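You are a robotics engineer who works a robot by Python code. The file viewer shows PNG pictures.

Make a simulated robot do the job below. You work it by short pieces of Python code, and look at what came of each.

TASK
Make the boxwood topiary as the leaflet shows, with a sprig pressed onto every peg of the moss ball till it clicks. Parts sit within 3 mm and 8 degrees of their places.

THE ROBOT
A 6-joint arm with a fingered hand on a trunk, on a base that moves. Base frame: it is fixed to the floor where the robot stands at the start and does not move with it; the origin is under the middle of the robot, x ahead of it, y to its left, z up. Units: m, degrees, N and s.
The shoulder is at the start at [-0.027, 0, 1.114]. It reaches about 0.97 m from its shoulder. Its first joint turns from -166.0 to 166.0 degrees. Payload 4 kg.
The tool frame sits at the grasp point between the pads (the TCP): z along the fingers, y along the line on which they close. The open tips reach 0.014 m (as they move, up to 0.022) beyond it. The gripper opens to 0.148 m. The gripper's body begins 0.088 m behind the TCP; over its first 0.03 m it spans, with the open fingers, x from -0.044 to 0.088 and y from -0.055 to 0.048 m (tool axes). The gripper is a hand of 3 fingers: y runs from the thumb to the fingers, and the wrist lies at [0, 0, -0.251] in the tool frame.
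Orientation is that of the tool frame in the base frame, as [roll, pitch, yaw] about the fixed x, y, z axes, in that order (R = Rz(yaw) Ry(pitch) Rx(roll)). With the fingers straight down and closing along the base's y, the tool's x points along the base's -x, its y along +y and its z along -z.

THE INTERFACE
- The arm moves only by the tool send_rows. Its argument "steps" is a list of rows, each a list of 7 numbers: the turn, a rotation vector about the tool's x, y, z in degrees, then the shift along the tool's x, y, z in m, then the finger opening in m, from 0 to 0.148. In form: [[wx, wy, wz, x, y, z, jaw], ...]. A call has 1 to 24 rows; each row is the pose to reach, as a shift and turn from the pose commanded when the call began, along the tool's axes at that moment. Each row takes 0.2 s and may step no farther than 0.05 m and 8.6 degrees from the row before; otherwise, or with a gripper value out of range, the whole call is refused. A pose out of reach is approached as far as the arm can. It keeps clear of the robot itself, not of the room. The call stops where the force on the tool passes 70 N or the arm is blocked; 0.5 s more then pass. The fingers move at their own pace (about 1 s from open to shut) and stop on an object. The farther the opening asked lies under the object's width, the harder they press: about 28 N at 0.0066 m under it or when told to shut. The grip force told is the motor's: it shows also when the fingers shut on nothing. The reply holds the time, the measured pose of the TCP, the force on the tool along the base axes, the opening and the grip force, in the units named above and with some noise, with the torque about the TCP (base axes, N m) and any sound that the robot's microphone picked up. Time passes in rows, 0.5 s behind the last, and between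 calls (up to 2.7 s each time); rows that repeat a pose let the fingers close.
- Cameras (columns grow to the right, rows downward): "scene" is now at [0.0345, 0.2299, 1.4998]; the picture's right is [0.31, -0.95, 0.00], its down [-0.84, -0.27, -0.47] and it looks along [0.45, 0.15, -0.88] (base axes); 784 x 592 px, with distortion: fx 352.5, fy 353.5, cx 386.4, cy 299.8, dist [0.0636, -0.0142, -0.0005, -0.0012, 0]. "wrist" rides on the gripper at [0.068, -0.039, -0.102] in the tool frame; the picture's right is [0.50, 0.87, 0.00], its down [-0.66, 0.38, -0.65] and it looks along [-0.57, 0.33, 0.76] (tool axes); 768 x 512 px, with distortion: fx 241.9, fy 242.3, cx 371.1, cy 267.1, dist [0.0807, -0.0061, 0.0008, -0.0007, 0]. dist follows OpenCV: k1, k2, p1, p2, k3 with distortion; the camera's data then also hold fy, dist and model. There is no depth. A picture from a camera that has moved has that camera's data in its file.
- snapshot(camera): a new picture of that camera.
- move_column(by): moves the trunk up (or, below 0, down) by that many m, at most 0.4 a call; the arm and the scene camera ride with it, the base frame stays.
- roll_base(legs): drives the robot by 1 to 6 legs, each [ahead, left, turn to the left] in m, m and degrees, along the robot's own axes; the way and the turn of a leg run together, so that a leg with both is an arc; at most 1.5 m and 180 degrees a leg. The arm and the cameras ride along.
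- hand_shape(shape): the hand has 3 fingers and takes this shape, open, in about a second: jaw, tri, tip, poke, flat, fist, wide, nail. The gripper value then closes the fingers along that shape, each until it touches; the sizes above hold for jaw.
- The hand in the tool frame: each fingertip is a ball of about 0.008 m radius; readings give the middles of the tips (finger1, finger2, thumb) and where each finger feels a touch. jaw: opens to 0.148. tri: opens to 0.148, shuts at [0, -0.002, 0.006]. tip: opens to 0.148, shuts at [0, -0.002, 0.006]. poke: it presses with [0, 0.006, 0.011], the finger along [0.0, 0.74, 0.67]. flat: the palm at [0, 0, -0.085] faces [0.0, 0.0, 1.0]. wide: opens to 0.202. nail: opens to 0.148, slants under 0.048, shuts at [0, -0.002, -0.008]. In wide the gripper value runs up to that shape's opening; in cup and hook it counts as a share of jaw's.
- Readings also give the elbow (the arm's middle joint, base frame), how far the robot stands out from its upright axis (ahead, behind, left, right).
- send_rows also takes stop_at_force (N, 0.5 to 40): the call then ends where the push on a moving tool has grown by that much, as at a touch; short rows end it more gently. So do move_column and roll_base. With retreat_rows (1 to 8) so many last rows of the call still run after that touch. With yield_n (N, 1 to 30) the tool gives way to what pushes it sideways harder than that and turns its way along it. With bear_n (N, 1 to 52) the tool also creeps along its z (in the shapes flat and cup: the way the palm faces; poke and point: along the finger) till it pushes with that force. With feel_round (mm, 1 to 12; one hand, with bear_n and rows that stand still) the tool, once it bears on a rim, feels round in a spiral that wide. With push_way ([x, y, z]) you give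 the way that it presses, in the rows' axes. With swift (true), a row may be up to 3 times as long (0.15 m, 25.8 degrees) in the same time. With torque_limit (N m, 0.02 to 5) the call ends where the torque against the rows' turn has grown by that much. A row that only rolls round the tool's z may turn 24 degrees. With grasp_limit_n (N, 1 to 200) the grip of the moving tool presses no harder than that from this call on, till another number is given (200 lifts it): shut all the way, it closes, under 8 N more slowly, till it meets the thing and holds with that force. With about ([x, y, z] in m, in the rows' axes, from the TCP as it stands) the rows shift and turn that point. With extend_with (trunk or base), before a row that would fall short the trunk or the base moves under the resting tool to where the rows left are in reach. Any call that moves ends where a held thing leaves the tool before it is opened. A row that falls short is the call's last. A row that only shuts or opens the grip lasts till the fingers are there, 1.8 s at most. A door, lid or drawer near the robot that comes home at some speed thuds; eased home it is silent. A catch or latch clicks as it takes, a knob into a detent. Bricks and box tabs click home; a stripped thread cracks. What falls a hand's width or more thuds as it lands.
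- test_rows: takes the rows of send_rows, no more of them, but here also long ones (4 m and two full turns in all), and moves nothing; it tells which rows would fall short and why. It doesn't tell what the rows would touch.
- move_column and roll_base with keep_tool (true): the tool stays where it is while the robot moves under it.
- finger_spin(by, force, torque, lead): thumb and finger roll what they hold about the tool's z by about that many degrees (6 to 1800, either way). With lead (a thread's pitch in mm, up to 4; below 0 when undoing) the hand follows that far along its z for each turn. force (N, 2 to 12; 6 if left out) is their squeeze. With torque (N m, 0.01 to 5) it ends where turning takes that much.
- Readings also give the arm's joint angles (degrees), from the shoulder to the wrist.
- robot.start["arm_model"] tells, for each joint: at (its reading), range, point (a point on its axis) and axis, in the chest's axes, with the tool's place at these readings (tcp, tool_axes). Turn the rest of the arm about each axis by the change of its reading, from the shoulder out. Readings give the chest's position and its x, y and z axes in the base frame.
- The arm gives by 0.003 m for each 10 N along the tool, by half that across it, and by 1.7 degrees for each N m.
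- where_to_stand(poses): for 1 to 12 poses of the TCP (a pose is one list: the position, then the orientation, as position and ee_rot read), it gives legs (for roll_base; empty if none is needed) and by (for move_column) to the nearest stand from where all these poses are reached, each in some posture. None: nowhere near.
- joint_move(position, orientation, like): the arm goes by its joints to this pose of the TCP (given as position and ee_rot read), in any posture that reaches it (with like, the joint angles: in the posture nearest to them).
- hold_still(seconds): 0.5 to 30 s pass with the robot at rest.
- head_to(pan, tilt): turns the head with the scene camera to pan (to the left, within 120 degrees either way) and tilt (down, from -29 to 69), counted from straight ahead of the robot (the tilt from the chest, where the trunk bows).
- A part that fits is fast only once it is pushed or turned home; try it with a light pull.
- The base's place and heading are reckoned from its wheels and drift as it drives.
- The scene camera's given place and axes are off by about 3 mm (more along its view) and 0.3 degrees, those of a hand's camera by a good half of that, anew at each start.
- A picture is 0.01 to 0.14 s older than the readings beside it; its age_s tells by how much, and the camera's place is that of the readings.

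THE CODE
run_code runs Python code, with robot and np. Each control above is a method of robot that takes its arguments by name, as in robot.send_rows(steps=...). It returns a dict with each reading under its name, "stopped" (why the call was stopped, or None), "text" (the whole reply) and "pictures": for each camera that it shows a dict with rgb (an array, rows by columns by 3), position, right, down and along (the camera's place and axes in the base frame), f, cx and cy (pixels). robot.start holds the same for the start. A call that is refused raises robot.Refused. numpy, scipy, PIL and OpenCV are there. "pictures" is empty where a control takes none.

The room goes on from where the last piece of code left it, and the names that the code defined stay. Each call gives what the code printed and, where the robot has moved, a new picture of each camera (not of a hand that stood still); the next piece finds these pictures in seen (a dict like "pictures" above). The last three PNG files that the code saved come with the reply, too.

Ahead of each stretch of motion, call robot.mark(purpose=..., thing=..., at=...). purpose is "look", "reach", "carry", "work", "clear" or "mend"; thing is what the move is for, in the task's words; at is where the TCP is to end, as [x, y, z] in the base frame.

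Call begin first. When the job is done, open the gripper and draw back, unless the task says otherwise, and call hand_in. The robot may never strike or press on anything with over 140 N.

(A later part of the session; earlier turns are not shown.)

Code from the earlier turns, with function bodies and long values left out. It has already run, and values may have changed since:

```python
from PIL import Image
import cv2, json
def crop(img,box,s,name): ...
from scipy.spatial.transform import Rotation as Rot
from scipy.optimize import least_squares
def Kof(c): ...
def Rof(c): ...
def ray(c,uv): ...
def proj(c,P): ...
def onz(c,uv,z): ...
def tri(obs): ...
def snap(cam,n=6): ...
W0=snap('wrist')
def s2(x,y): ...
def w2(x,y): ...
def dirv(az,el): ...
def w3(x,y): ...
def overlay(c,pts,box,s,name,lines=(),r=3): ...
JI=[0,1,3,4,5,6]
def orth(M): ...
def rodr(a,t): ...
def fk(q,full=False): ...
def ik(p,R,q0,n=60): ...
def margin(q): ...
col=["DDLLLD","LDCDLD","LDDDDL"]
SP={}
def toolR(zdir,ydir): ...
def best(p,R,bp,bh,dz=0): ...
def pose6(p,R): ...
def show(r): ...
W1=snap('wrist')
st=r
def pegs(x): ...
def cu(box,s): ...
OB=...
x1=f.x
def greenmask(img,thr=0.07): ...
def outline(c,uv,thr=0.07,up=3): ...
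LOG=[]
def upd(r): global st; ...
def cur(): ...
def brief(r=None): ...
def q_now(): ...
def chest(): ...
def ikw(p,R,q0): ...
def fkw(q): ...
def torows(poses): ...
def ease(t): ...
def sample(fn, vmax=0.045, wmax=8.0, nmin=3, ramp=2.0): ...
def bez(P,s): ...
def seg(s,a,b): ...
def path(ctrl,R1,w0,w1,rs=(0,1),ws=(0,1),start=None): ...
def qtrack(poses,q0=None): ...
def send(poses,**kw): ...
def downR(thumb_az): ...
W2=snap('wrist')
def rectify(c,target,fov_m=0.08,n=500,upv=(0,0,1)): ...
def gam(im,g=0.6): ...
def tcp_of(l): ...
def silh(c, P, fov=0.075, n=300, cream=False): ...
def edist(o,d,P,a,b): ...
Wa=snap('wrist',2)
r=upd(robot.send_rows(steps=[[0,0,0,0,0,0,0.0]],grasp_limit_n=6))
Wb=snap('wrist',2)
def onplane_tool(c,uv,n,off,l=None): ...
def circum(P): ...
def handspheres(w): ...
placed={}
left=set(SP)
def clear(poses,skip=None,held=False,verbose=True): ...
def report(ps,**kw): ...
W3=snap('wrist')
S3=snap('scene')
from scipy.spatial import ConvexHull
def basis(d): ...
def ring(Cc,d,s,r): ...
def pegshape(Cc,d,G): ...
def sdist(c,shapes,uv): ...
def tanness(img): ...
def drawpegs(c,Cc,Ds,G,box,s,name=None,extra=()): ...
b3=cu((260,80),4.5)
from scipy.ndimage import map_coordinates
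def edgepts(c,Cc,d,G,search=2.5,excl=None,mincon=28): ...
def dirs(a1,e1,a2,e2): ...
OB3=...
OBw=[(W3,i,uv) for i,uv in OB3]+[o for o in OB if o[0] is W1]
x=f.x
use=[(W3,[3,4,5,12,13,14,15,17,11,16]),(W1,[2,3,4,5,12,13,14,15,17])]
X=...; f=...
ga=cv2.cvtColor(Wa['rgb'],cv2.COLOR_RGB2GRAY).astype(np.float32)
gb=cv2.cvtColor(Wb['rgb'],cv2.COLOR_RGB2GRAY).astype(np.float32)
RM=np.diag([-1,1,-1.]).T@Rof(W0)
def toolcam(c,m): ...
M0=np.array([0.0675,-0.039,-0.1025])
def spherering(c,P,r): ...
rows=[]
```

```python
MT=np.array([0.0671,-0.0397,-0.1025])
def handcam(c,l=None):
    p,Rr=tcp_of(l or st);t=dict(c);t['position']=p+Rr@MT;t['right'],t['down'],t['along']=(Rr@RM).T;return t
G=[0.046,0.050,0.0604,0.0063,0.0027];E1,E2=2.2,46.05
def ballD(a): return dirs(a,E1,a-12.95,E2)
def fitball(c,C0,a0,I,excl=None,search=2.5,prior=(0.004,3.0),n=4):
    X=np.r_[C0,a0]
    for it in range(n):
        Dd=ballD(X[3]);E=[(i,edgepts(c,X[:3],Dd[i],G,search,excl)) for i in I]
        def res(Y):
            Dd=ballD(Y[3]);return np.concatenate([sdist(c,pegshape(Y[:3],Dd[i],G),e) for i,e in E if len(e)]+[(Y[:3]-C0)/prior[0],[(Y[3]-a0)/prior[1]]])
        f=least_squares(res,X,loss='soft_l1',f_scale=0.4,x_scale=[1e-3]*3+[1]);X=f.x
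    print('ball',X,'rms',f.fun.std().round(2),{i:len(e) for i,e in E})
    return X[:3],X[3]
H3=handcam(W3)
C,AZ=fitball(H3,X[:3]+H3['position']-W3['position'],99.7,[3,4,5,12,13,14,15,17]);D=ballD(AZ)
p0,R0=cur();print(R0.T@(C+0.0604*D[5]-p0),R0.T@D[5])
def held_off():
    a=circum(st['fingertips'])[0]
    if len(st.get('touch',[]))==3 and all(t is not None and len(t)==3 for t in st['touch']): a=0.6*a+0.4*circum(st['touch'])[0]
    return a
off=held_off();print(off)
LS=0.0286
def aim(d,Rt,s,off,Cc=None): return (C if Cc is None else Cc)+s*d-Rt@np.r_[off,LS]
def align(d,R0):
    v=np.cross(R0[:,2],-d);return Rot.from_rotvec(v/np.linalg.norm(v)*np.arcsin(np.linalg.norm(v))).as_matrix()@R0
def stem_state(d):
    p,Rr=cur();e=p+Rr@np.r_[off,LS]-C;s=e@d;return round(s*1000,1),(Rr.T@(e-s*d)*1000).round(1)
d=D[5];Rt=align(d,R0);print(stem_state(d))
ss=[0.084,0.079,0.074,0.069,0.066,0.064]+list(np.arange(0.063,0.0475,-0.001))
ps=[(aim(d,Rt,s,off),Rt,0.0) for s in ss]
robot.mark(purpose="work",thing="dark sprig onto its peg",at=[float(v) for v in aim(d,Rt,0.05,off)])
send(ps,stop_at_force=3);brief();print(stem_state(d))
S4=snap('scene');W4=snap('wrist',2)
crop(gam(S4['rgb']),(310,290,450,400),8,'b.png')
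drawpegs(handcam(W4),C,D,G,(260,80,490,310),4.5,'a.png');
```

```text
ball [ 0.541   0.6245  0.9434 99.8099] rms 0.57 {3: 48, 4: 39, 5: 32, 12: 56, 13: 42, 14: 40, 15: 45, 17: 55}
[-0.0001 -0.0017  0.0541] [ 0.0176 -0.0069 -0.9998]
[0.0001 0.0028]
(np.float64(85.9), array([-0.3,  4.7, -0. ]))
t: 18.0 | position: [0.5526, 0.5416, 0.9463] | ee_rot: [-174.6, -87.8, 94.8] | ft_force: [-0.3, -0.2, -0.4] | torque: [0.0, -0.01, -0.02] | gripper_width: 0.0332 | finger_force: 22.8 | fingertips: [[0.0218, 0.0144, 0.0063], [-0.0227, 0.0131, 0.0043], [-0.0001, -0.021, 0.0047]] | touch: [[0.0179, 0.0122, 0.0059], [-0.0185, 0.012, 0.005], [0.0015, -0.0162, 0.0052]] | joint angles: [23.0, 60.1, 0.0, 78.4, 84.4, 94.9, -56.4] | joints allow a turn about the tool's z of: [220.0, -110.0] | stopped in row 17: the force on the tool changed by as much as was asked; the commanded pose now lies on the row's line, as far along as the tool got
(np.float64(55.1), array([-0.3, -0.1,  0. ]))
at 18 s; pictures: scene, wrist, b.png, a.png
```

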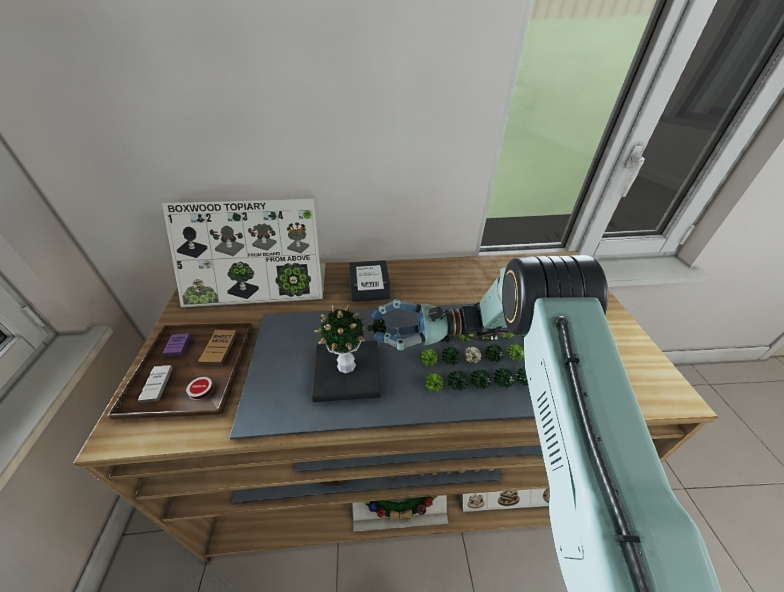

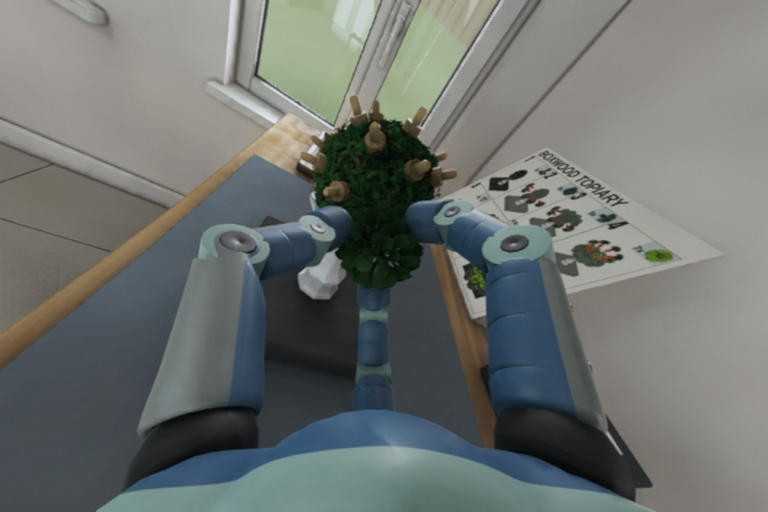

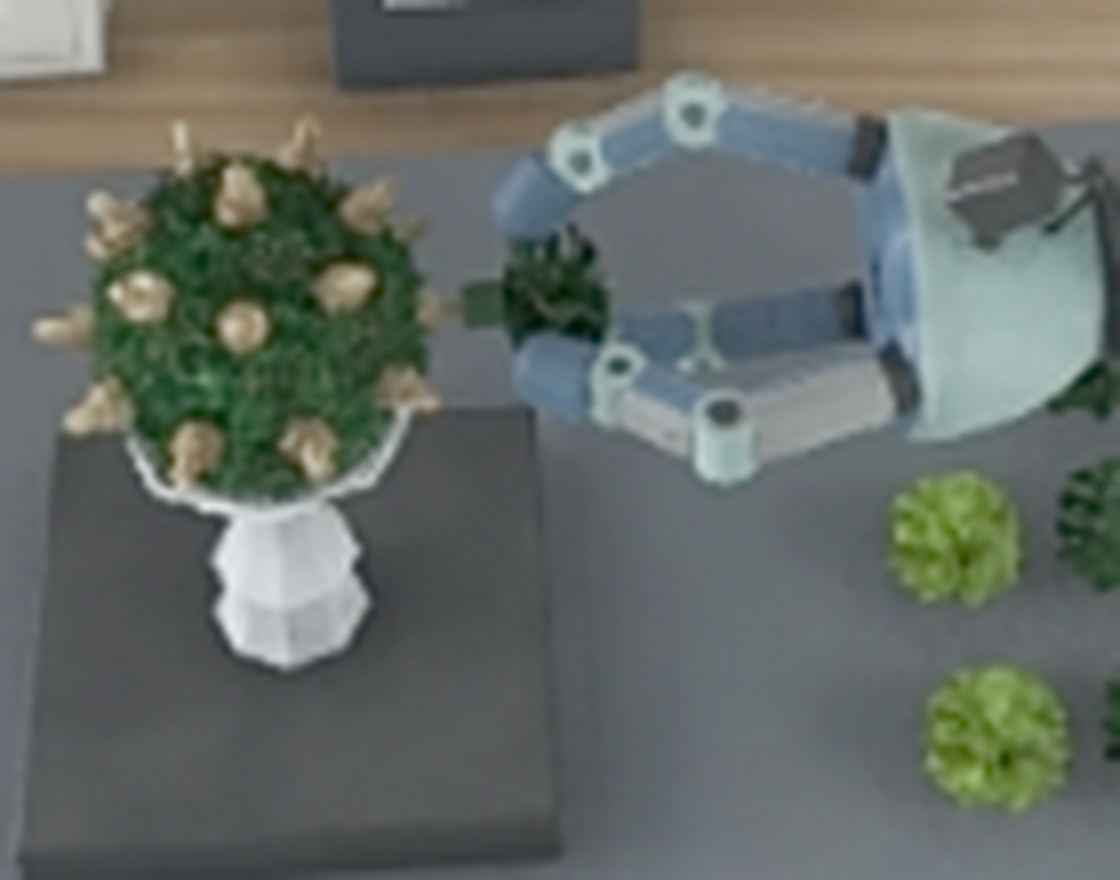

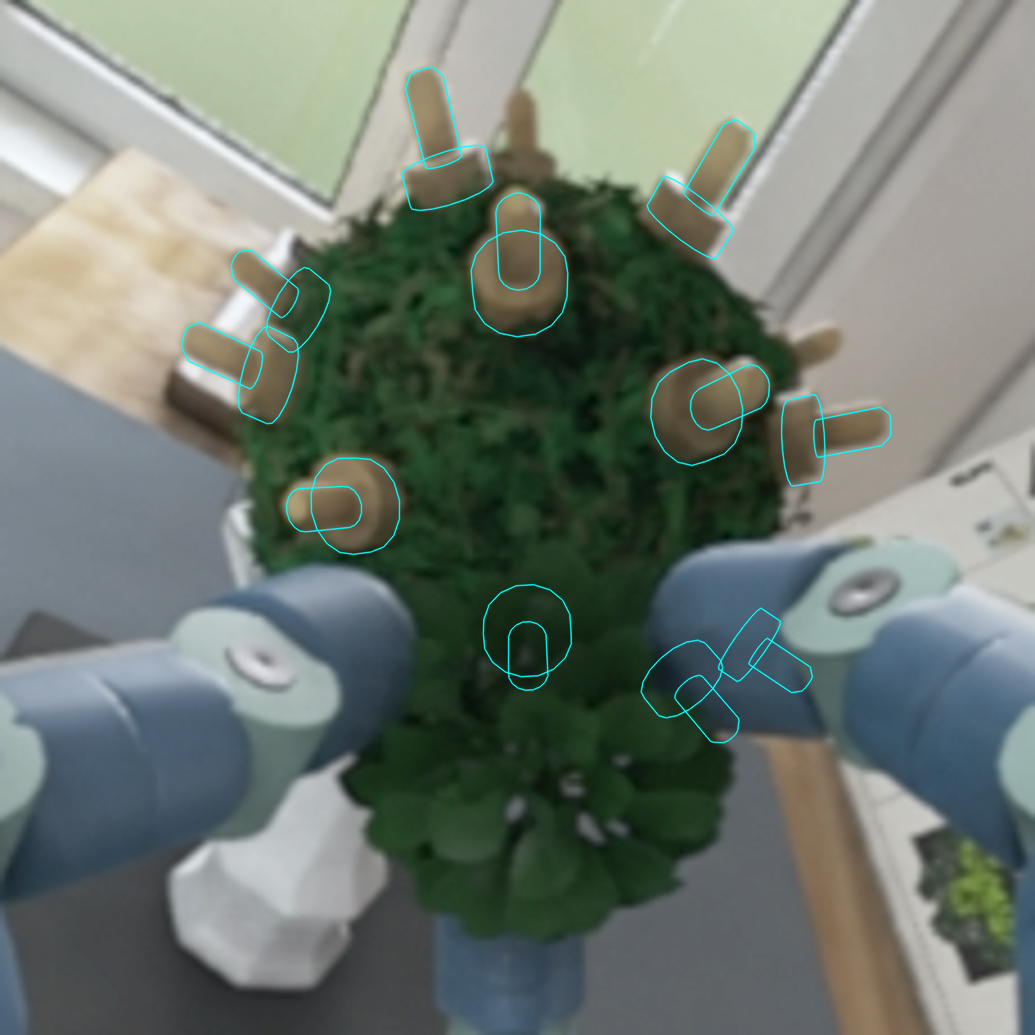

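```python
rows=[[0,0,0,0,0,float(z),0.0] for z in np.arange(0.001,0.0071,0.001)]
rows+=[rows[-1]]*2
r=upd(robot.send_rows(steps=rows,stop_at_force=12));brief();print(stem_state(d))
S5=snap('scene');W5=snap('wrist',2)
crop(gam(S5['rgb']),(310,290,450,400),8,'b.png')
drawpegs(handcam(W5),C,D,G,(260,80,490,310),4.5,'a.png');
```

```text
t: 20.0 | position: [0.5509, 0.5463, 0.9462] | ee_rot: [-174.3, -87.7, 94.7] | ft_force: [0.4, -2.2, -1.6] | mean force: [0.79, -1.87, -1.86] | torque: [-0.03, -0.01, -0.02] | gripper_width: 0.0329 | finger_force: 25.1 | fingertips: [[0.0218, 0.0144, 0.0063], [-0.0227, 0.0131, 0.0043], [-0.0001, -0.021, 0.0047]] | touch: [[0.0178, 0.0132, 0.0062], [-0.0182, 0.0122, 0.0055], [0.0012, -0.0161, 0.0044]] | joint angles: [22.4, 59.9, 0.0, 78.8, 84.8, 94.4, -56.6] | joints allow a turn about the tool's z of: [230.0, -110.0]
(np.float64(50.2), array([-0.3, -1.1,  0. ]))
at 20 s; pictures: scene, wrist, b.png, a.png
```

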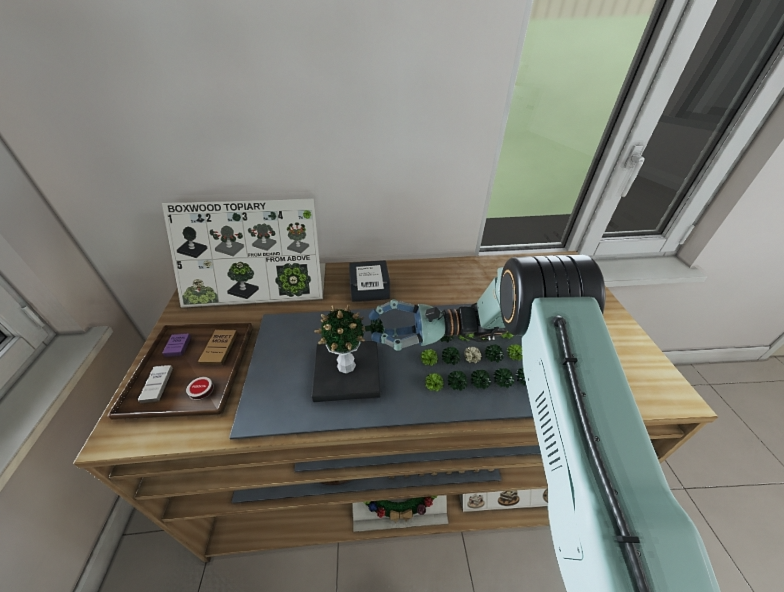

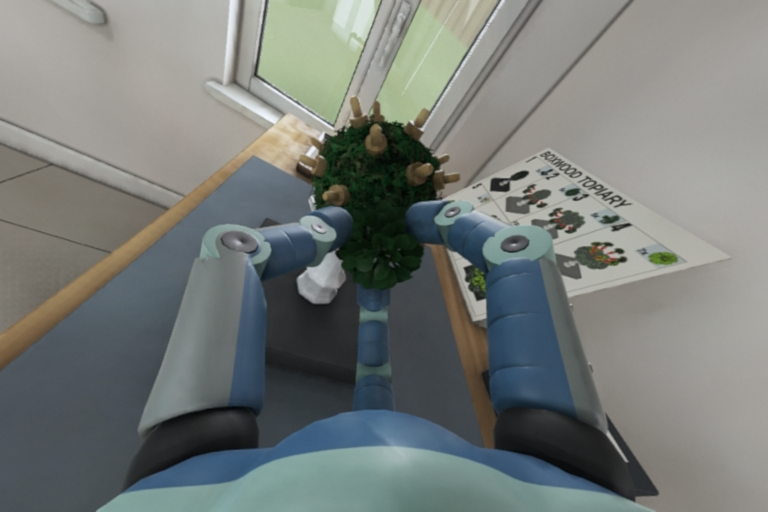

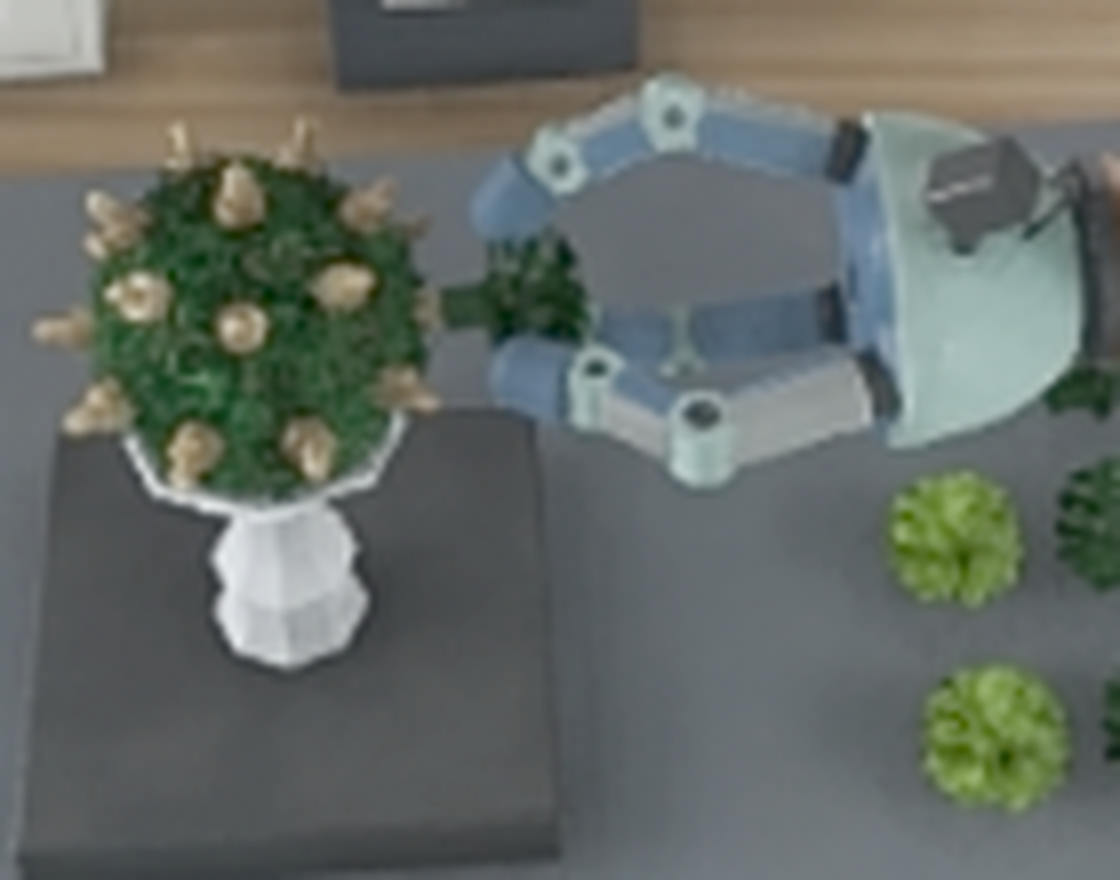

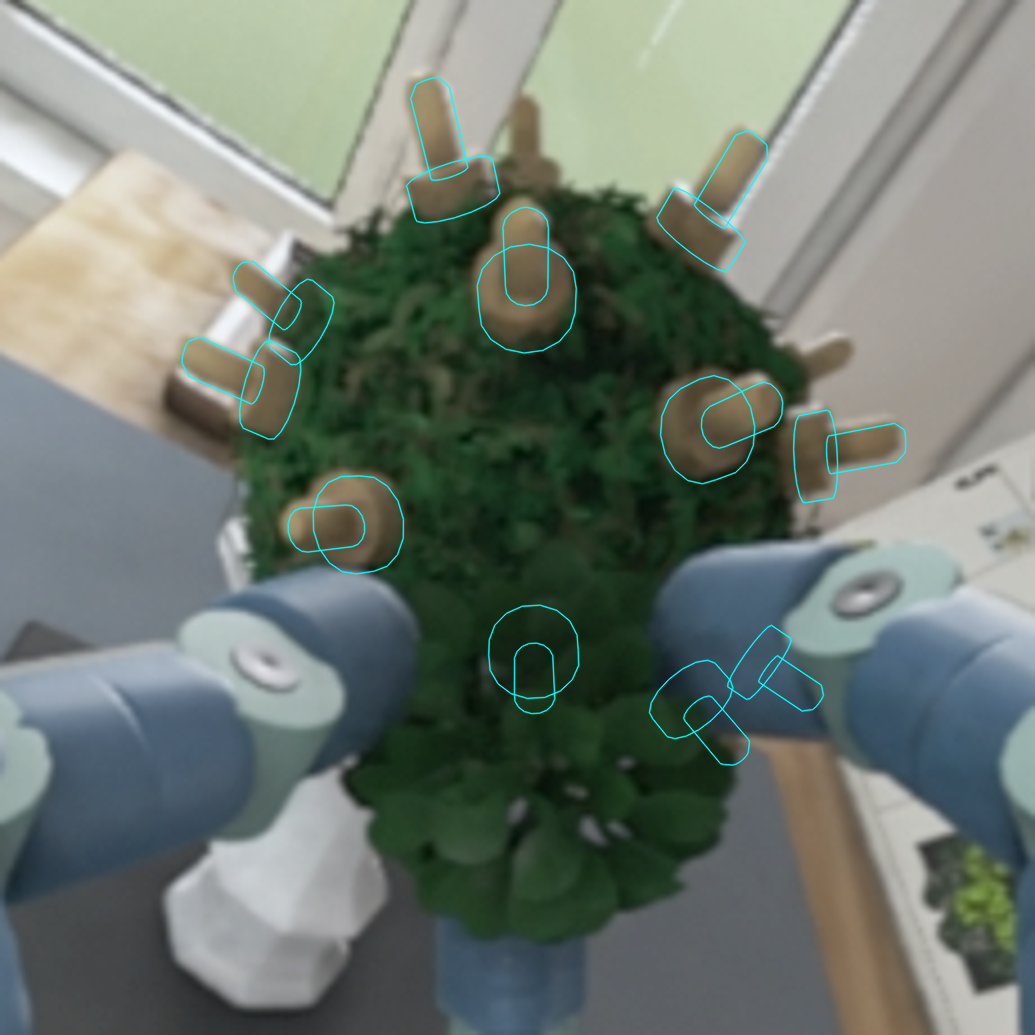

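```python
def shift(A,B,bx,mode=cv2.MOTION_TRANSLATION):
    g=lambda c:cv2.GaussianBlur(cv2.cvtColor(c['rgb'],cv2.COLOR_RGB2GRAY).astype(np.float32),(0,0),0.7)
    a,b=g(A),g(B);Wm=np.array([[1,0,bx[0]],[0,1,bx[1]]],np.float32)
    cc,Wm=cv2.findTransformECC(a[bx[1]:bx[3],bx[0]:bx[2]],b,Wm,mode,(3,100,1e-6),None,1)
    return (Wm[:,2]-bx[:2]).round(2)
regs=dict(ball=(315,302,358,348),stem=(333,355,360,378),baseL=(306,385,326,406),baseR=(368,385,388,405),leaf=(170,205,320,300),tray=(120,330,250,415))
for nm,B in(('S4',S4),('S5',S5)):
    print(nm,{k:shift(S3,B,v).tolist() for k,v in regs.items()})
print(st['text'])
H5=handcam(W5);C5,A5=fitball(H5,C,AZ,[3,4,12,13,14,15,17]);print(C5-C)
H4=handcam(W4,LOG[-2]);C4,A4=fitball(H4,C,AZ,[3,4,12,13,14,15,17]);print(C4-C)
crop(gam(S5['rgb']),(350,310,400,345),22,'b.png')
```

```text
S4 {'ball': [-0.02, -0.0], 'stem': [-0.02, 0.02], 'baseL': [-0.01, 0.02], 'baseR': [-0.08, 0.04], 'leaf': [0.01, 0.02], 'tray': [0.01, 0.0]}
S5 {'ball': [-0.16, 0.01], 'stem': [-0.12, 0.05], 'baseL': [-0.1, -0.0], 'baseR': [-0.05, 0.05], 'leaf': [-0.11, 0.04], 'tray': [-0.08, 0.06]}
t: 20.0
position: [0.5509, 0.5463, 0.9462]
ee_rot: [-174.3, -87.7, 94.7]
ft_force: [0.4, -2.2, -1.6]
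mean force: [0.79, -1.87, -1.86]
torque: [-0.03, -0.01, -0.02]
gripper_width: 0.0329
finger_force: 25.1
shape: jaw
fingertips: [[0.0218, 0.0144, 0.0063], [-0.0227, 0.0131, 0.0043], [-0.0001, -0.021, 0.0047]]
touch: [[0.0178, 0.0132, 0.0062], [-0.0182, 0.0122, 0.0055], [0.0012, -0.0161, 0.0044]]
joint angles: [22.4, 59.9, 0.0, 78.8, 84.8, 94.4, -56.6]
elbow: [0.3704, 0.2984, 1.22]
joints allow a turn about the tool's z of: [230.0, -110.0]
trunk travel left (down, up): [-0.264, 0.053]
robot x, y, heading: [0.0347, 0.2866, 25.8]
stands out: [0.61, 0.285, 0.357, 0.281]
chest position: [-0.0148, 0.2598, 1.1177]
chest axes: [[0.8919, 0.4291, -0.1428], [-0.4335, 0.9011, 0.0002], [0.1287, 0.0618, 0.9898]]
head pan, tilt: [-20.0, 42.0]
ball [ 0.5401  0.6246  0.9435 99.7768] rms 0.7 {3: 47, 4: 39, 12: 61, 13: 52, 14: 48, 15: 53, 17: 63}
[-0.0009  0.0001  0.0001]
ball [ 0.5406  0.6258  0.9432 99.6436] rms 0.69 {3: 55, 4: 40, 12: 58, 13: 51, 14: 45, 15: 51, 17: 58}
[-0.0004  0.0013 -0.0002]
at 20 s; pictures: b.png
```

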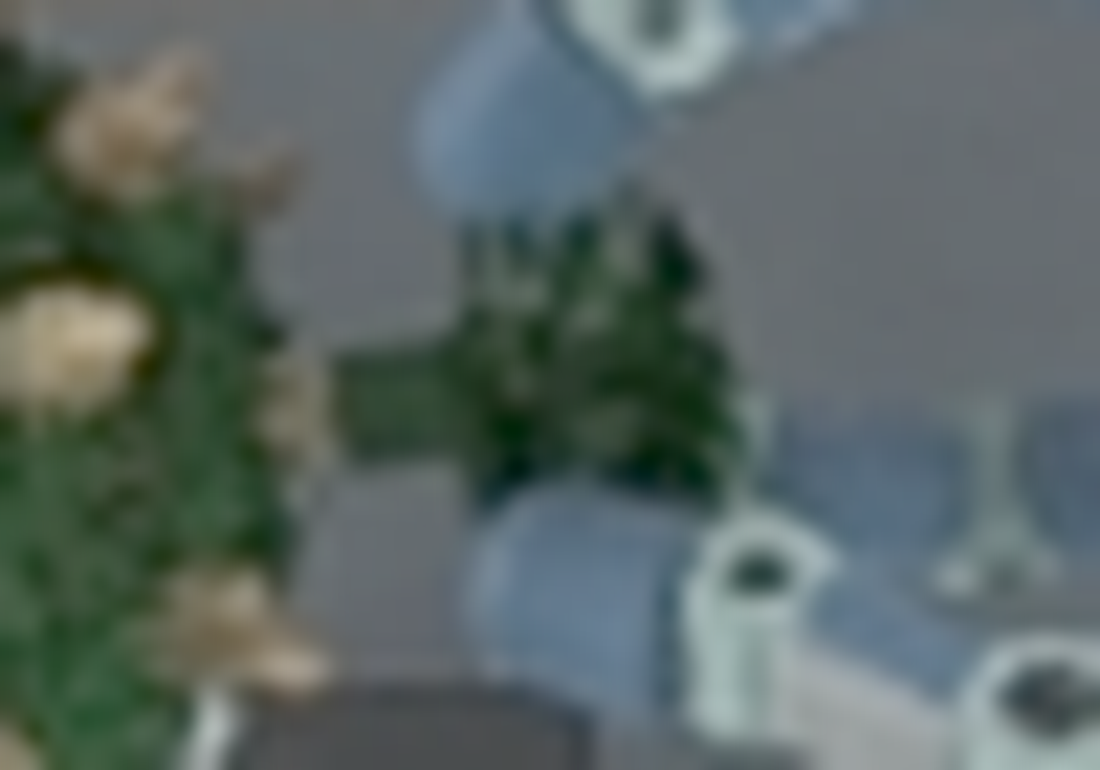

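```python
rows=[[0,0,0,-0.0003,0,float(z),0.0] for z in np.arange(0.0007,0.0036,0.0007)]
rows+=[rows[-1]]*2
r=upd(robot.send_rows(steps=rows,stop_at_force=10));brief();print(stem_state(d))
S6=snap('scene');W6=snap('wrist',2)
print({k:shift(S3,S6,v).tolist() for k,v in regs.items()})
crop(gam(S6['rgb']),(350,310,400,345),22,'b.png')
H6=handcam(W6);C6,A6=fitball(H6,C,AZ,[3,4,12,13,14,15,17]);print(C6-C)
```

```text
t: 21.6 | position: [0.5516, 0.5475, 0.9453] | ee_rot: [-173.4, -87.8, 93.7] | ft_force: [0.2, -6.7, -1.5] | mean force: [-0.07, -6.72, -1.83] | torque: [-0.01, 0.0, -0.01] | gripper_width: 0.0321 | finger_force: 25.5 | fingertips: [[0.0218, 0.0144, 0.0063], [-0.0227, 0.0131, 0.0043], [0.0009, -0.0213, 0.0058]] | touch: [[0.0174, 0.0128, 0.0055], [-0.0179, 0.0132, 0.006], [0.0009, -0.0155, 0.0063]] | joint angles: [22.2, 60.0, 0.0, 78.9, 85.1, 94.3, -56.7] | joints allow a turn about the tool's z of: [230.0, -110.0] | heard: snap
(np.float64(49.1), array([-1.1, -0.1,  0. ]))
{'ball': [-0.41, 0.07], 'stem': [-0.37, 0.03], 'baseL': [-0.31, 0.04], 'baseR': [-0.35, 0.03], 'leaf': [-0.22, 0.15], 'tray': [-0.19, 0.17]}
ball [ 0.5411  0.6245  0.9431 99.82  ] rms 0.66 {3: 51, 4: 38, 12: 62, 13: 53, 14: 47, 15: 55, 17: 65}
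[ 0.      0.     -0.0003]
at 22 s; pictures: scene, wrist, b.png
```

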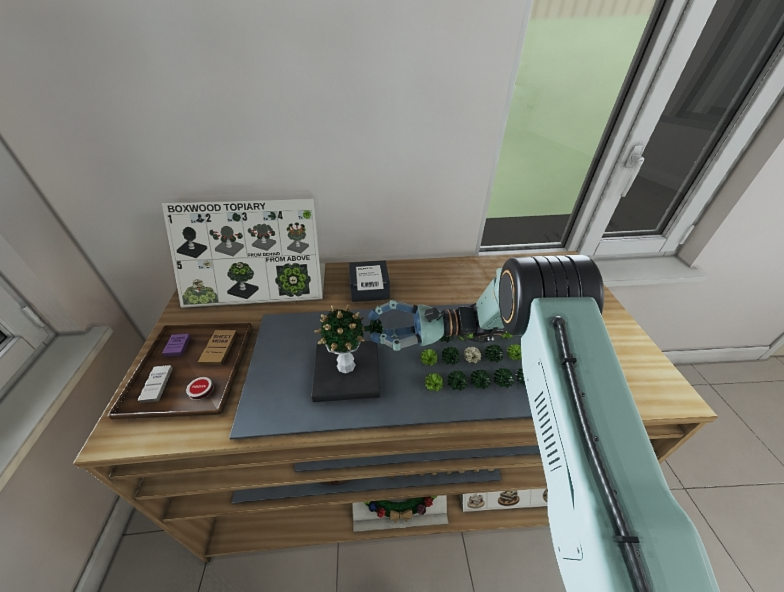

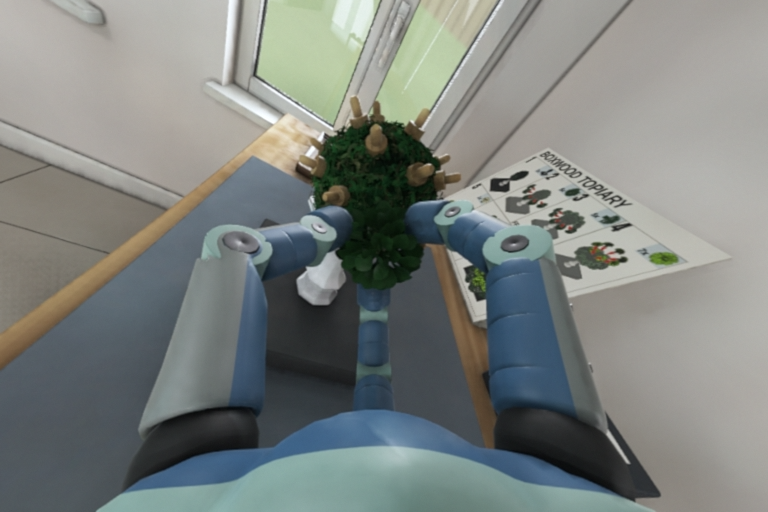

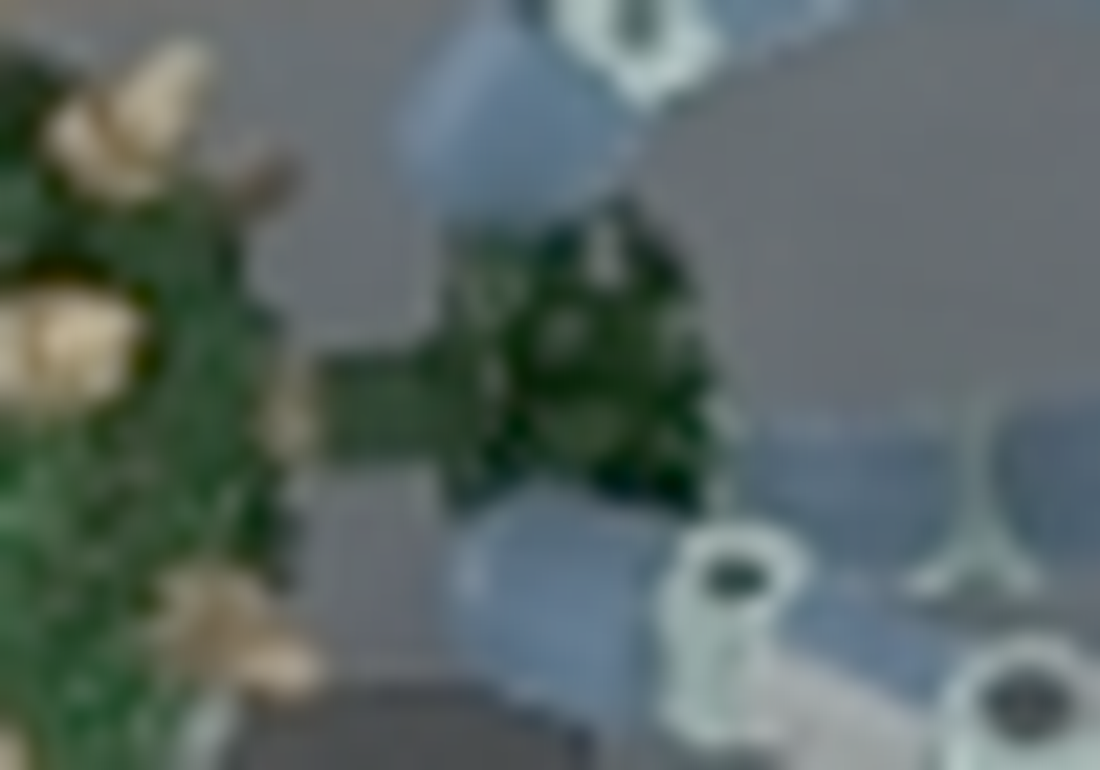

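```python
rows=[[0,0,0,0,0,-0.003,0.0]]+[[0,0,0,0,0,-0.0043,0.0]]*3
r=upd(robot.send_rows(steps=rows));brief();print(stem_state(d))
W7=snap('wrist',2);C7,A7=fitball(handcam(W7),C,AZ,[3,4,12,13,14,15,17]);print(C7-C)
placed[5]=C+0.073*D[5]
VIEWS=[handcam(W2,LOG[0]),handcam(Wa,LOG[1]),W1]
def fitsprig(k,views,show=None):
    obs=[];ims=[]
    for c in views:
        uv=proj(c,SP[k])
        if not(15<uv[0]<753 and 15<uv[1]<497) or (SP[k]-c['position'])@c['along']<0.03: continue
        dd,im=silh(c,SP[k],cream=col[k[0]][k[1]]=='C');ims.append(im)
        if len(dd)>25: obs.append((c['position'],dd,0.2/max(0.2,np.linalg.norm(SP[k]-c['position']))))
    if show is not None: show+=ims
    if not obs: return None
    r0=0.0235 if col[k[0]][k[1]]=='D' else 0.0215
    f=least_squares(lambda x:np.concatenate([w*edist(o,dd,np.r_[x[:2],0.8105],r0+x[2+j],r0*0.9+x[2+j])*1000 for j,(o,dd,w) in enumerate(obs)]+[x[2:]*2000]),list(SP[k][:2])+[0]*len(obs),loss='soft_l1')
    return f.x[:2],[len(o[1]) for o in obs]
for k in sorted(SP):
    out=[fitsprig(k,[c]) for c in VIEWS]
    print(k,col[k[0]][k[1]],[None if o is None else (((o[0]-SP[k][:2])*1000).round(1).tolist(),o[1][0]) for o in out])
```

```text
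t: 22.5 | position: [0.5516, 0.5472, 0.9455] | ee_rot: [-172.5, -87.8, 92.8] | ft_force: [0.4, 1.0, -4.0] | mean force: [0.1, 1.08, -4.34] | torque: [-0.04, 0.04, -0.04] | gripper_width: 0.0321 | finger_force: 25.5 | fingertips: [[0.0218, 0.0144, 0.0063], [-0.0221, 0.0141, 0.0044], [0.0009, -0.0213, 0.0058]] | touch: [[0.0183, 0.0123, 0.0055], [-0.0176, 0.0133, 0.0049], [0.0009, -0.0149, 0.0063]] | joint angles: [22.3, 59.9, 0.0, 78.8, 84.9, 94.4, -56.6] | joints allow a turn about the tool's z of: [230.0, -110.0]
(np.float64(49.4), array([-0.9, -0.2,  0. ]))
ball [ 0.5412  0.6245  0.9433 99.6642] rms 0.65 {3: 50, 4: 39, 12: 61, 13: 53, 14: 48, 15: 55, 17: 63}
[ 0.0002 -0.0001 -0.0002]
(0, 0) D [([-1.7, 0.1], 84), ([-0.7, -0.1], 70), ([2.1, 0.1], 86)]
(0, 1) D [([-1.6, -0.4], 52), ([-0.2, -0.6], 48), ([1.8, 0.4], 87)]
(0, 2) L [([-2.1, 1.9], 32), None, ([0.8, 0.5], 87)]
(0, 3) L [None, None, None]
(0, 4) L [None, None, ([-0.7, 1.8], 48)]
(0, 5) D [None, None, ([-0.4, -0.7], 73)]
(1, 0) L [([1.0, 2.6], 82), ([2.1, 2.3], 62), ([3.3, 1.7], 83)]
(1, 1) D [([-0.8, 0.9], 82), ([0.6, 0.4], 58), ([2.2, 1.1], 84)]
(1, 2) C [([-1.1, 2.6], 77), ([-0.1, 2.0], 66), ([1.3, 1.8], 90)]
(1, 3) D [([-3.0, -2.5], 41), None, ([0.5, 0.2], 47)]
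(1, 4) L [([-2.2, 1.6], 45), None, ([0.3, 1.5], 61)]
(1, 5) D [None, None, ([-1.3, 0.5], 73)]
(2, 0) L [None, None, ([3.0, 2.5], 83)]
(2, 1) D [None, None, ([1.6, 1.9], 83)]
(2, 2) D [None, None, ([1.3, 1.2], 90)]
(2, 3) D [None, None, ([0.8, 1.2], 84)]
(2, 4) D [None, None, ([-0.2, 1.0], 79)]
(2, 5) L [None, None, None]
at 23 s; pictures: scene, wrist
```

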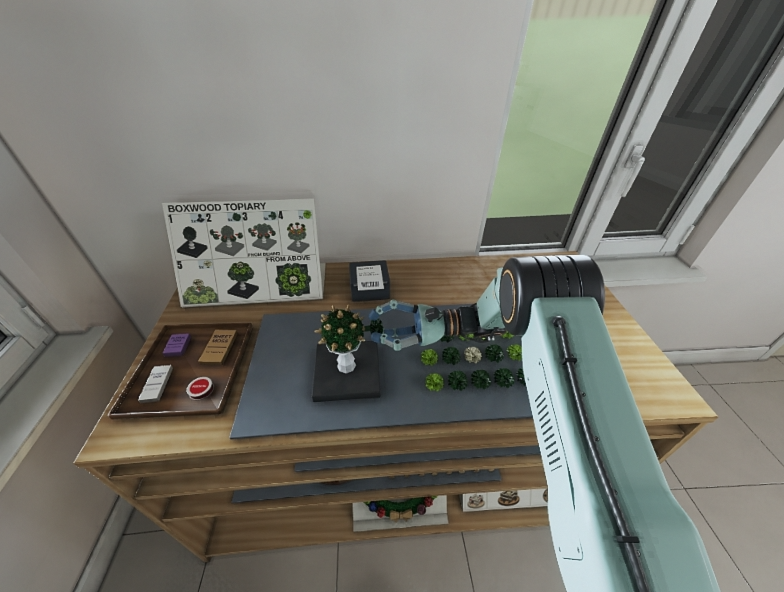

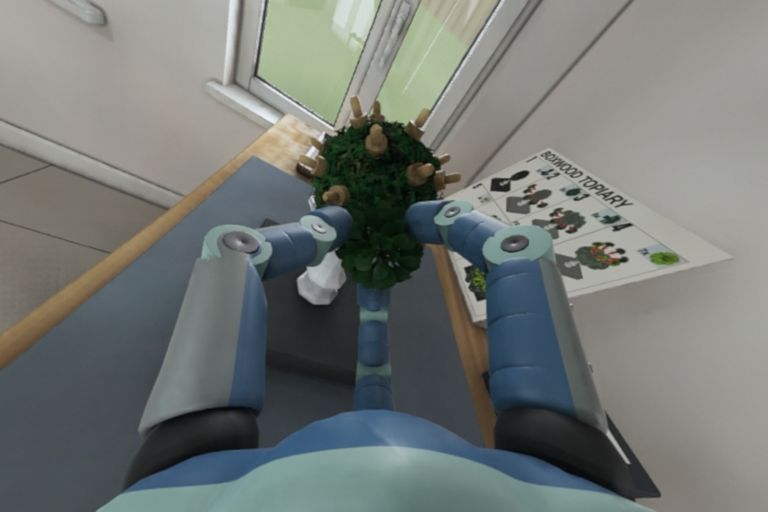

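```python
adj={(0,1):(-0.3,-0.4),(0,2):(-0.5,1),(0,3):(-0.8,1.2),(0,4):(-1.5,1.6),(0,5):(-1.5,-0.7),(1,0):(2,2.2),(1,1):(0.6,0.7),(1,2):(0,2),(1,3):(-0.7,0),(1,4):(-1,1.5),(1,5):(-2.3,0.5),(2,0):(1.8,2.5),(2,1):(0.4,1.9),(2,2):(0.1,1.2),(2,3):(-0.4,1.2),(2,4):(-1.4,1),(2,5):(-2,1)}
for k,v in adj.items(): SP[k]=SP[k]+np.r_[v,0]/1000
def jpath(wps,qend_seed,w0,w1,ws=(0,1),q0=None):
    # wps: [(p,R) leaving, ..., (p,R) arriving, (p,R) end]; cubic in joint space
    q0=q_now() if q0 is None else q0
    p0,R0=cur();qa,e=ikw(p0,R0,q0)
    qb,e1=ikw(*wps[0],qa);qd,e2=ikw(*wps[-1],qend_seed);qc,e3=ikw(*wps[-2],qd)
    assert max(e1,e2,e3)<2e-3,(e1,e2,e3)
    Q=[qa,qb]+[w for w in wps[1:-2]]+[qc,qd]
    def fn(s):
        p,R=fkw(bez(Q,s));return p,R,w0+(w1-w0)*seg(s,*ws)
    return fn
def seed_for(p,R,q5,q6,q7=None):
    cp,cR=chest();pl=cR.T@(p-cp);Rl=cR.T@R;w=pl-0.251*Rl[:,2];a=-np.degrees(np.arctan2(w[1],w[0]-0.03))
    best=None
    for s7 in([q7] if q7 is not None else(-120,0,120)):
        q,e=ik(pl,Rl,[a,50,80,q5,q6,s7]);q[5]=(q[5]+180)%360-180
        sc=e*1e4+abs(q[3]-q5)/100+abs(q[4]-q6)/100
        if best is None or sc<best[0]: best=(sc,q)
    return best[1]
HOV=0.032;WO=0.052;GOFF=np.array([0.0,0.0022,0])
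def plan_next(k,thumb,zg,wrel=0.048,back=0.07,upz=0.09):
    p0,R0=cur();Rg=downR(thumb);tg=np.r_[SP[k][:2],zg+HOV]-Rg@GOFF
    fn=jpath([(p0-back*R0[:,2],R0),(tg+[0,0,upz],Rg),(tg,Rg)],seed_for(tg,Rg,0,60),wrel,WO,ws=(0.3,0.9))
    return [(p0,R0,wrel)]+sample(fn)
ps=plan_next((0,1),190,0.8195,back=0.09);report(ps,skip=(0,1))
```

```text
[[ 22  60  79  85  95 -56   0  10   2  69  90]
 [ 24  60  77  83  95 -56   0  22   3  70  90]
 [ 25  60  75  78  95 -53   0  31   3  61  86]
 [ 25  60  73  71  93 -49   0  35   3  50  80]
 [ 25  59  71  64  91 -46   0  40   8  38  74]
 [ 24  58  69  58  89 -43   0  48  19  28  69]
 [ 24  57  68  51  87 -39   0  59  30  22  65]
 [ 23  57  66  45  84 -36   0  71  40  20  64]
 [ 23  56  64  39  81 -32   0  80  50  17  58]
 [ 22  55  63  33  79 -29   0  91  62  11  55]
 [ 21  55  61  26  76 -26   0 103  76  19  55]
 [ 20  54  60  20  72 -22   0 117  91  28  58]
 [ 19  54  59  14  69 -19   0 124  94  33  63]
 [ 18  54  57   8  65 -16   0 124  94  32  67]
 [ 17  55  57   4  61 -14   0 124  93  30  62]
 [ 17  56  57   3  59 -13   0 122  91  20  49]]
at 23 s; pictures: none, as the robot has not moved
```

```python
def jpath(lead,tail,qend_seed,w0,w1,ws=(0,1),mid=None,start=None):
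    p0,R0=start[:2] if start else cur();q,e=ikw(p0,R0,start[2] if start else q_now());Q=[q]
    for P in lead:
        q,e=ikw(*P,q);assert e<3e-3,('lead',e);Q.append(q)
    q=qend_seed;T=[]
    for P in tail[::-1]:
        q,e=ikw(*P,q);assert e<3e-3,('tail',e);T.append(q)
    T=T[::-1]
    if mid is not None: Q.append((Q[-1]+T[0])/2+np.array(mid))
    Q+=T
    def fn(s):
        p,R=fkw(bez(Q,s));return p,R,w0+(w1-w0)*seg(s,*ws)
    fn.Q=Q
    return fn
def plan_next(k,thumb,zg,wrel=0.048,back=0.08,upz=0.11,lift=0.03,mid=None,q7=None):
    p0,R0=cur();Rg=downR(thumb);tg=np.r_[SP[k][:2],zg+HOV]-Rg@GOFF;Z=np.array([0,0,1.])
    fn=jpath([(p0-0.035*R0[:,2],R0),(p0-back*R0[:,2]+lift*Z,R0)],[(tg+upz*Z,Rg),(tg+0.04*Z,Rg),(tg,Rg)],seed_for(tg,Rg,0,60,q7),wrel,WO,ws=(0.3,0.9),mid=mid)
    return [(p0,R0,wrel)]+sample(fn,vmax=0.04)
ps=plan_next((0,1),190,0.8195);report(ps,skip=(0,1))
cl=clear(ps,skip=(0,1));assert cl[:,2].min()>15 and cl[2:,1].min()>2
robot.mark(purpose="reach",thing="next dark sprig",at=[float(v) for v in np.r_[SP[0,1][:2],0.8195]])
send(ps);brief()
def sprig_here(k,name='a.png'):
    Hc=handcam(snap('wrist',3));ims=[];o=fitsprig(k,[Hc],ims)
    Image.fromarray(ims[0]).resize((500,500)).save(name)
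    v=Hc['position'][:2]-o[0];new=o[0]-0.0005*v/np.linalg.norm(v)
    print(k,'moved',((new-SP[k][:2])*1000).round(1),o[1]);return new,Hc
new,Hc=sprig_here((0,1))
```

```text
[[ 22  60  79  85  95 -56   0  10   2  69  90]
 [ 24  60  78  84  95 -56   0  22   5  71  92]
 [ 25  59  76  79  95 -53   0  34  10  68  94]
 [ 25  58  74  71  94 -49   0  36   7  61  92]
 [ 25  57  72  65  92 -46   0  39   6  52  87]
 [ 24  56  70  58  89 -42   0  44  12  43  84]
 [ 24  56  68  51  87 -39   0  54  23  38  81]
 [ 23  55  67  45  84 -35   0  66  34  36  80]
 [ 22  54  65  38  82 -32   0  77  46  33  74]
 [ 21  54  63  32  79 -28   0  88  59  27  71]
 [ 21  53  62  26  76 -25   0 101  73  34  71]
 [ 20  53  60  19  73 -22   0 116  90  42  73]
 [ 19  53  58  13  69 -18   0 126  98  45  77]
 [ 18  53  57   6  65 -15   0 126  97  43  78]
 [ 17  55  57   3  61 -13   0 124  93  30  62]
 [ 17  56  57   3  59 -13   0 122  91  20  49]]
t: 27.6 | position: [0.6733, 0.3775, 0.8533] | ee_rot: [180.0, 0.3, 110.5] | ft_force: [-0.7, 0.3, 0.6] | torque: [0.05, 0.01, 0.01] | gripper_width: 0.0504 | finger_force: 0.0 | fingertips: [[0.0286, 0.0159, 0.0059], [-0.0297, 0.0175, 0.0058], [-0.0007, -0.0314, 0.0056]] | joint angles: [16.7, 55.6, 0.0, 57.2, 2.4, 59.3, -12.6] | joints allow a turn about the tool's z of: [180.0, -160.0]
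(0, 1) moved [ 0.1 -0.4] [73]
at 28 s; pictures: scene, wrist, a.png
```

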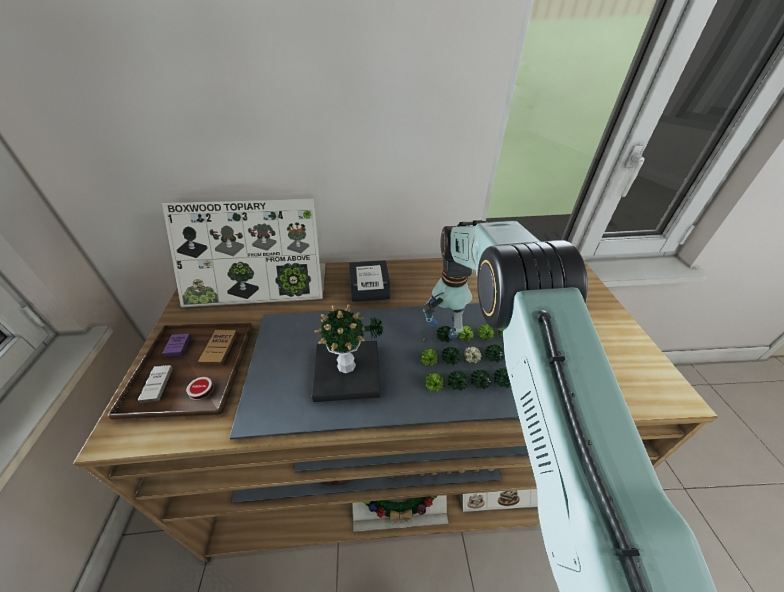

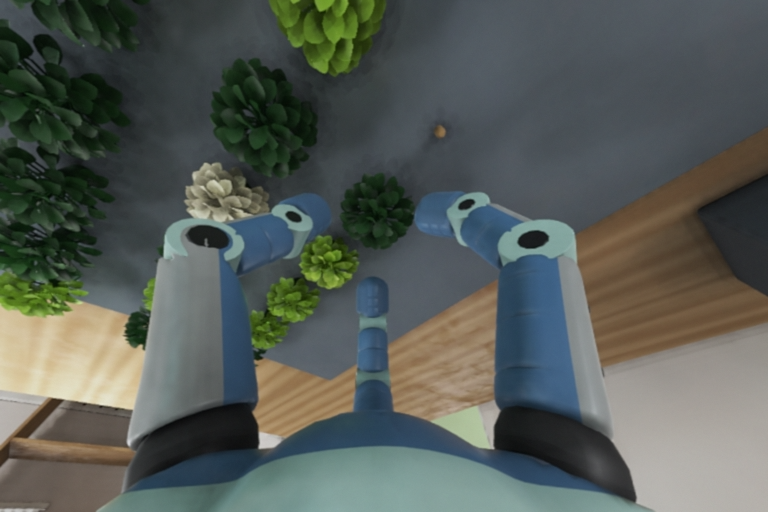

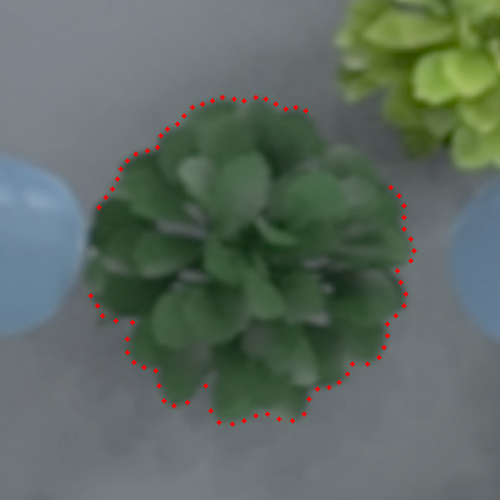

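```python
im,T,U=rectify(Hc,np.r_[SP[0,0][:2],0.792],0.03,400);im=gam(im).copy()
for z in(0.788,0.798): cv2.drawMarker(im,tuple(T(np.r_[SP[0,0][:2],z])[0].astype(int).tolist()),(255,0,0),cv2.MARKER_CROSS,10,1)
Image.fromarray(im).save('b.png')
def grasp(k,xy,zg):
    global ZG
    p0,R0=cur();Rg=toolR([0,0,-1],R0[:,1]);tg=np.r_[xy,zg]-Rg@GOFF
    ps=[(np.r_[tg[:2],p0[2]+(zg-p0[2])*f],Rg,WO) for f in(0.3,0.65,0.9,1.0)]+[(tg,Rg,0.0)]
    send(ps,grasp_limit_n=6);brief();left.discard(k);ZG=st['position'][2]
    print('off',held_off(),circum(st['fingertips']),circum(st['touch']) if len(st.get('touch',[]))==3 else None)
grasp((0,1),new,0.8195)
crop(gam(snap('wrist',2)['rgb']),(270,160,480,320),4,'a.png')
```

```text
t: 30.0 | position: [0.6734, 0.3782, 0.8189] | ee_rot: [179.9, -0.1, 110.5] | ft_force: [0.2, 0.3, 0.3] | torque: [-0.01, -0.05, -0.02] | gripper_width: 0.0338 | finger_force: 5.8 | fingertips: [[0.0225, 0.0117, 0.0064], [-0.0232, 0.0131, 0.0054], [0.0, -0.0246, 0.0055]] | touch: [[0.0165, 0.0101, 0.0073], [-0.0178, 0.0101, 0.0061], [-0.0002, -0.018, 0.0045]] | joint angles: [16.8, 58.7, 0.0, 56.7, 3.1, 56.6, -13.1] | joints allow a turn about the tool's z of: [180.0, -160.0]
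off [-0.0007  0.0011] (array([-0.0007,  0.001 ]), np.float64(0.025566959036933533)) (array([-0.0006,  0.0013]), np.float64(0.019285144108495))
at 30 s; pictures: scene, wrist, b.png, a.png
```

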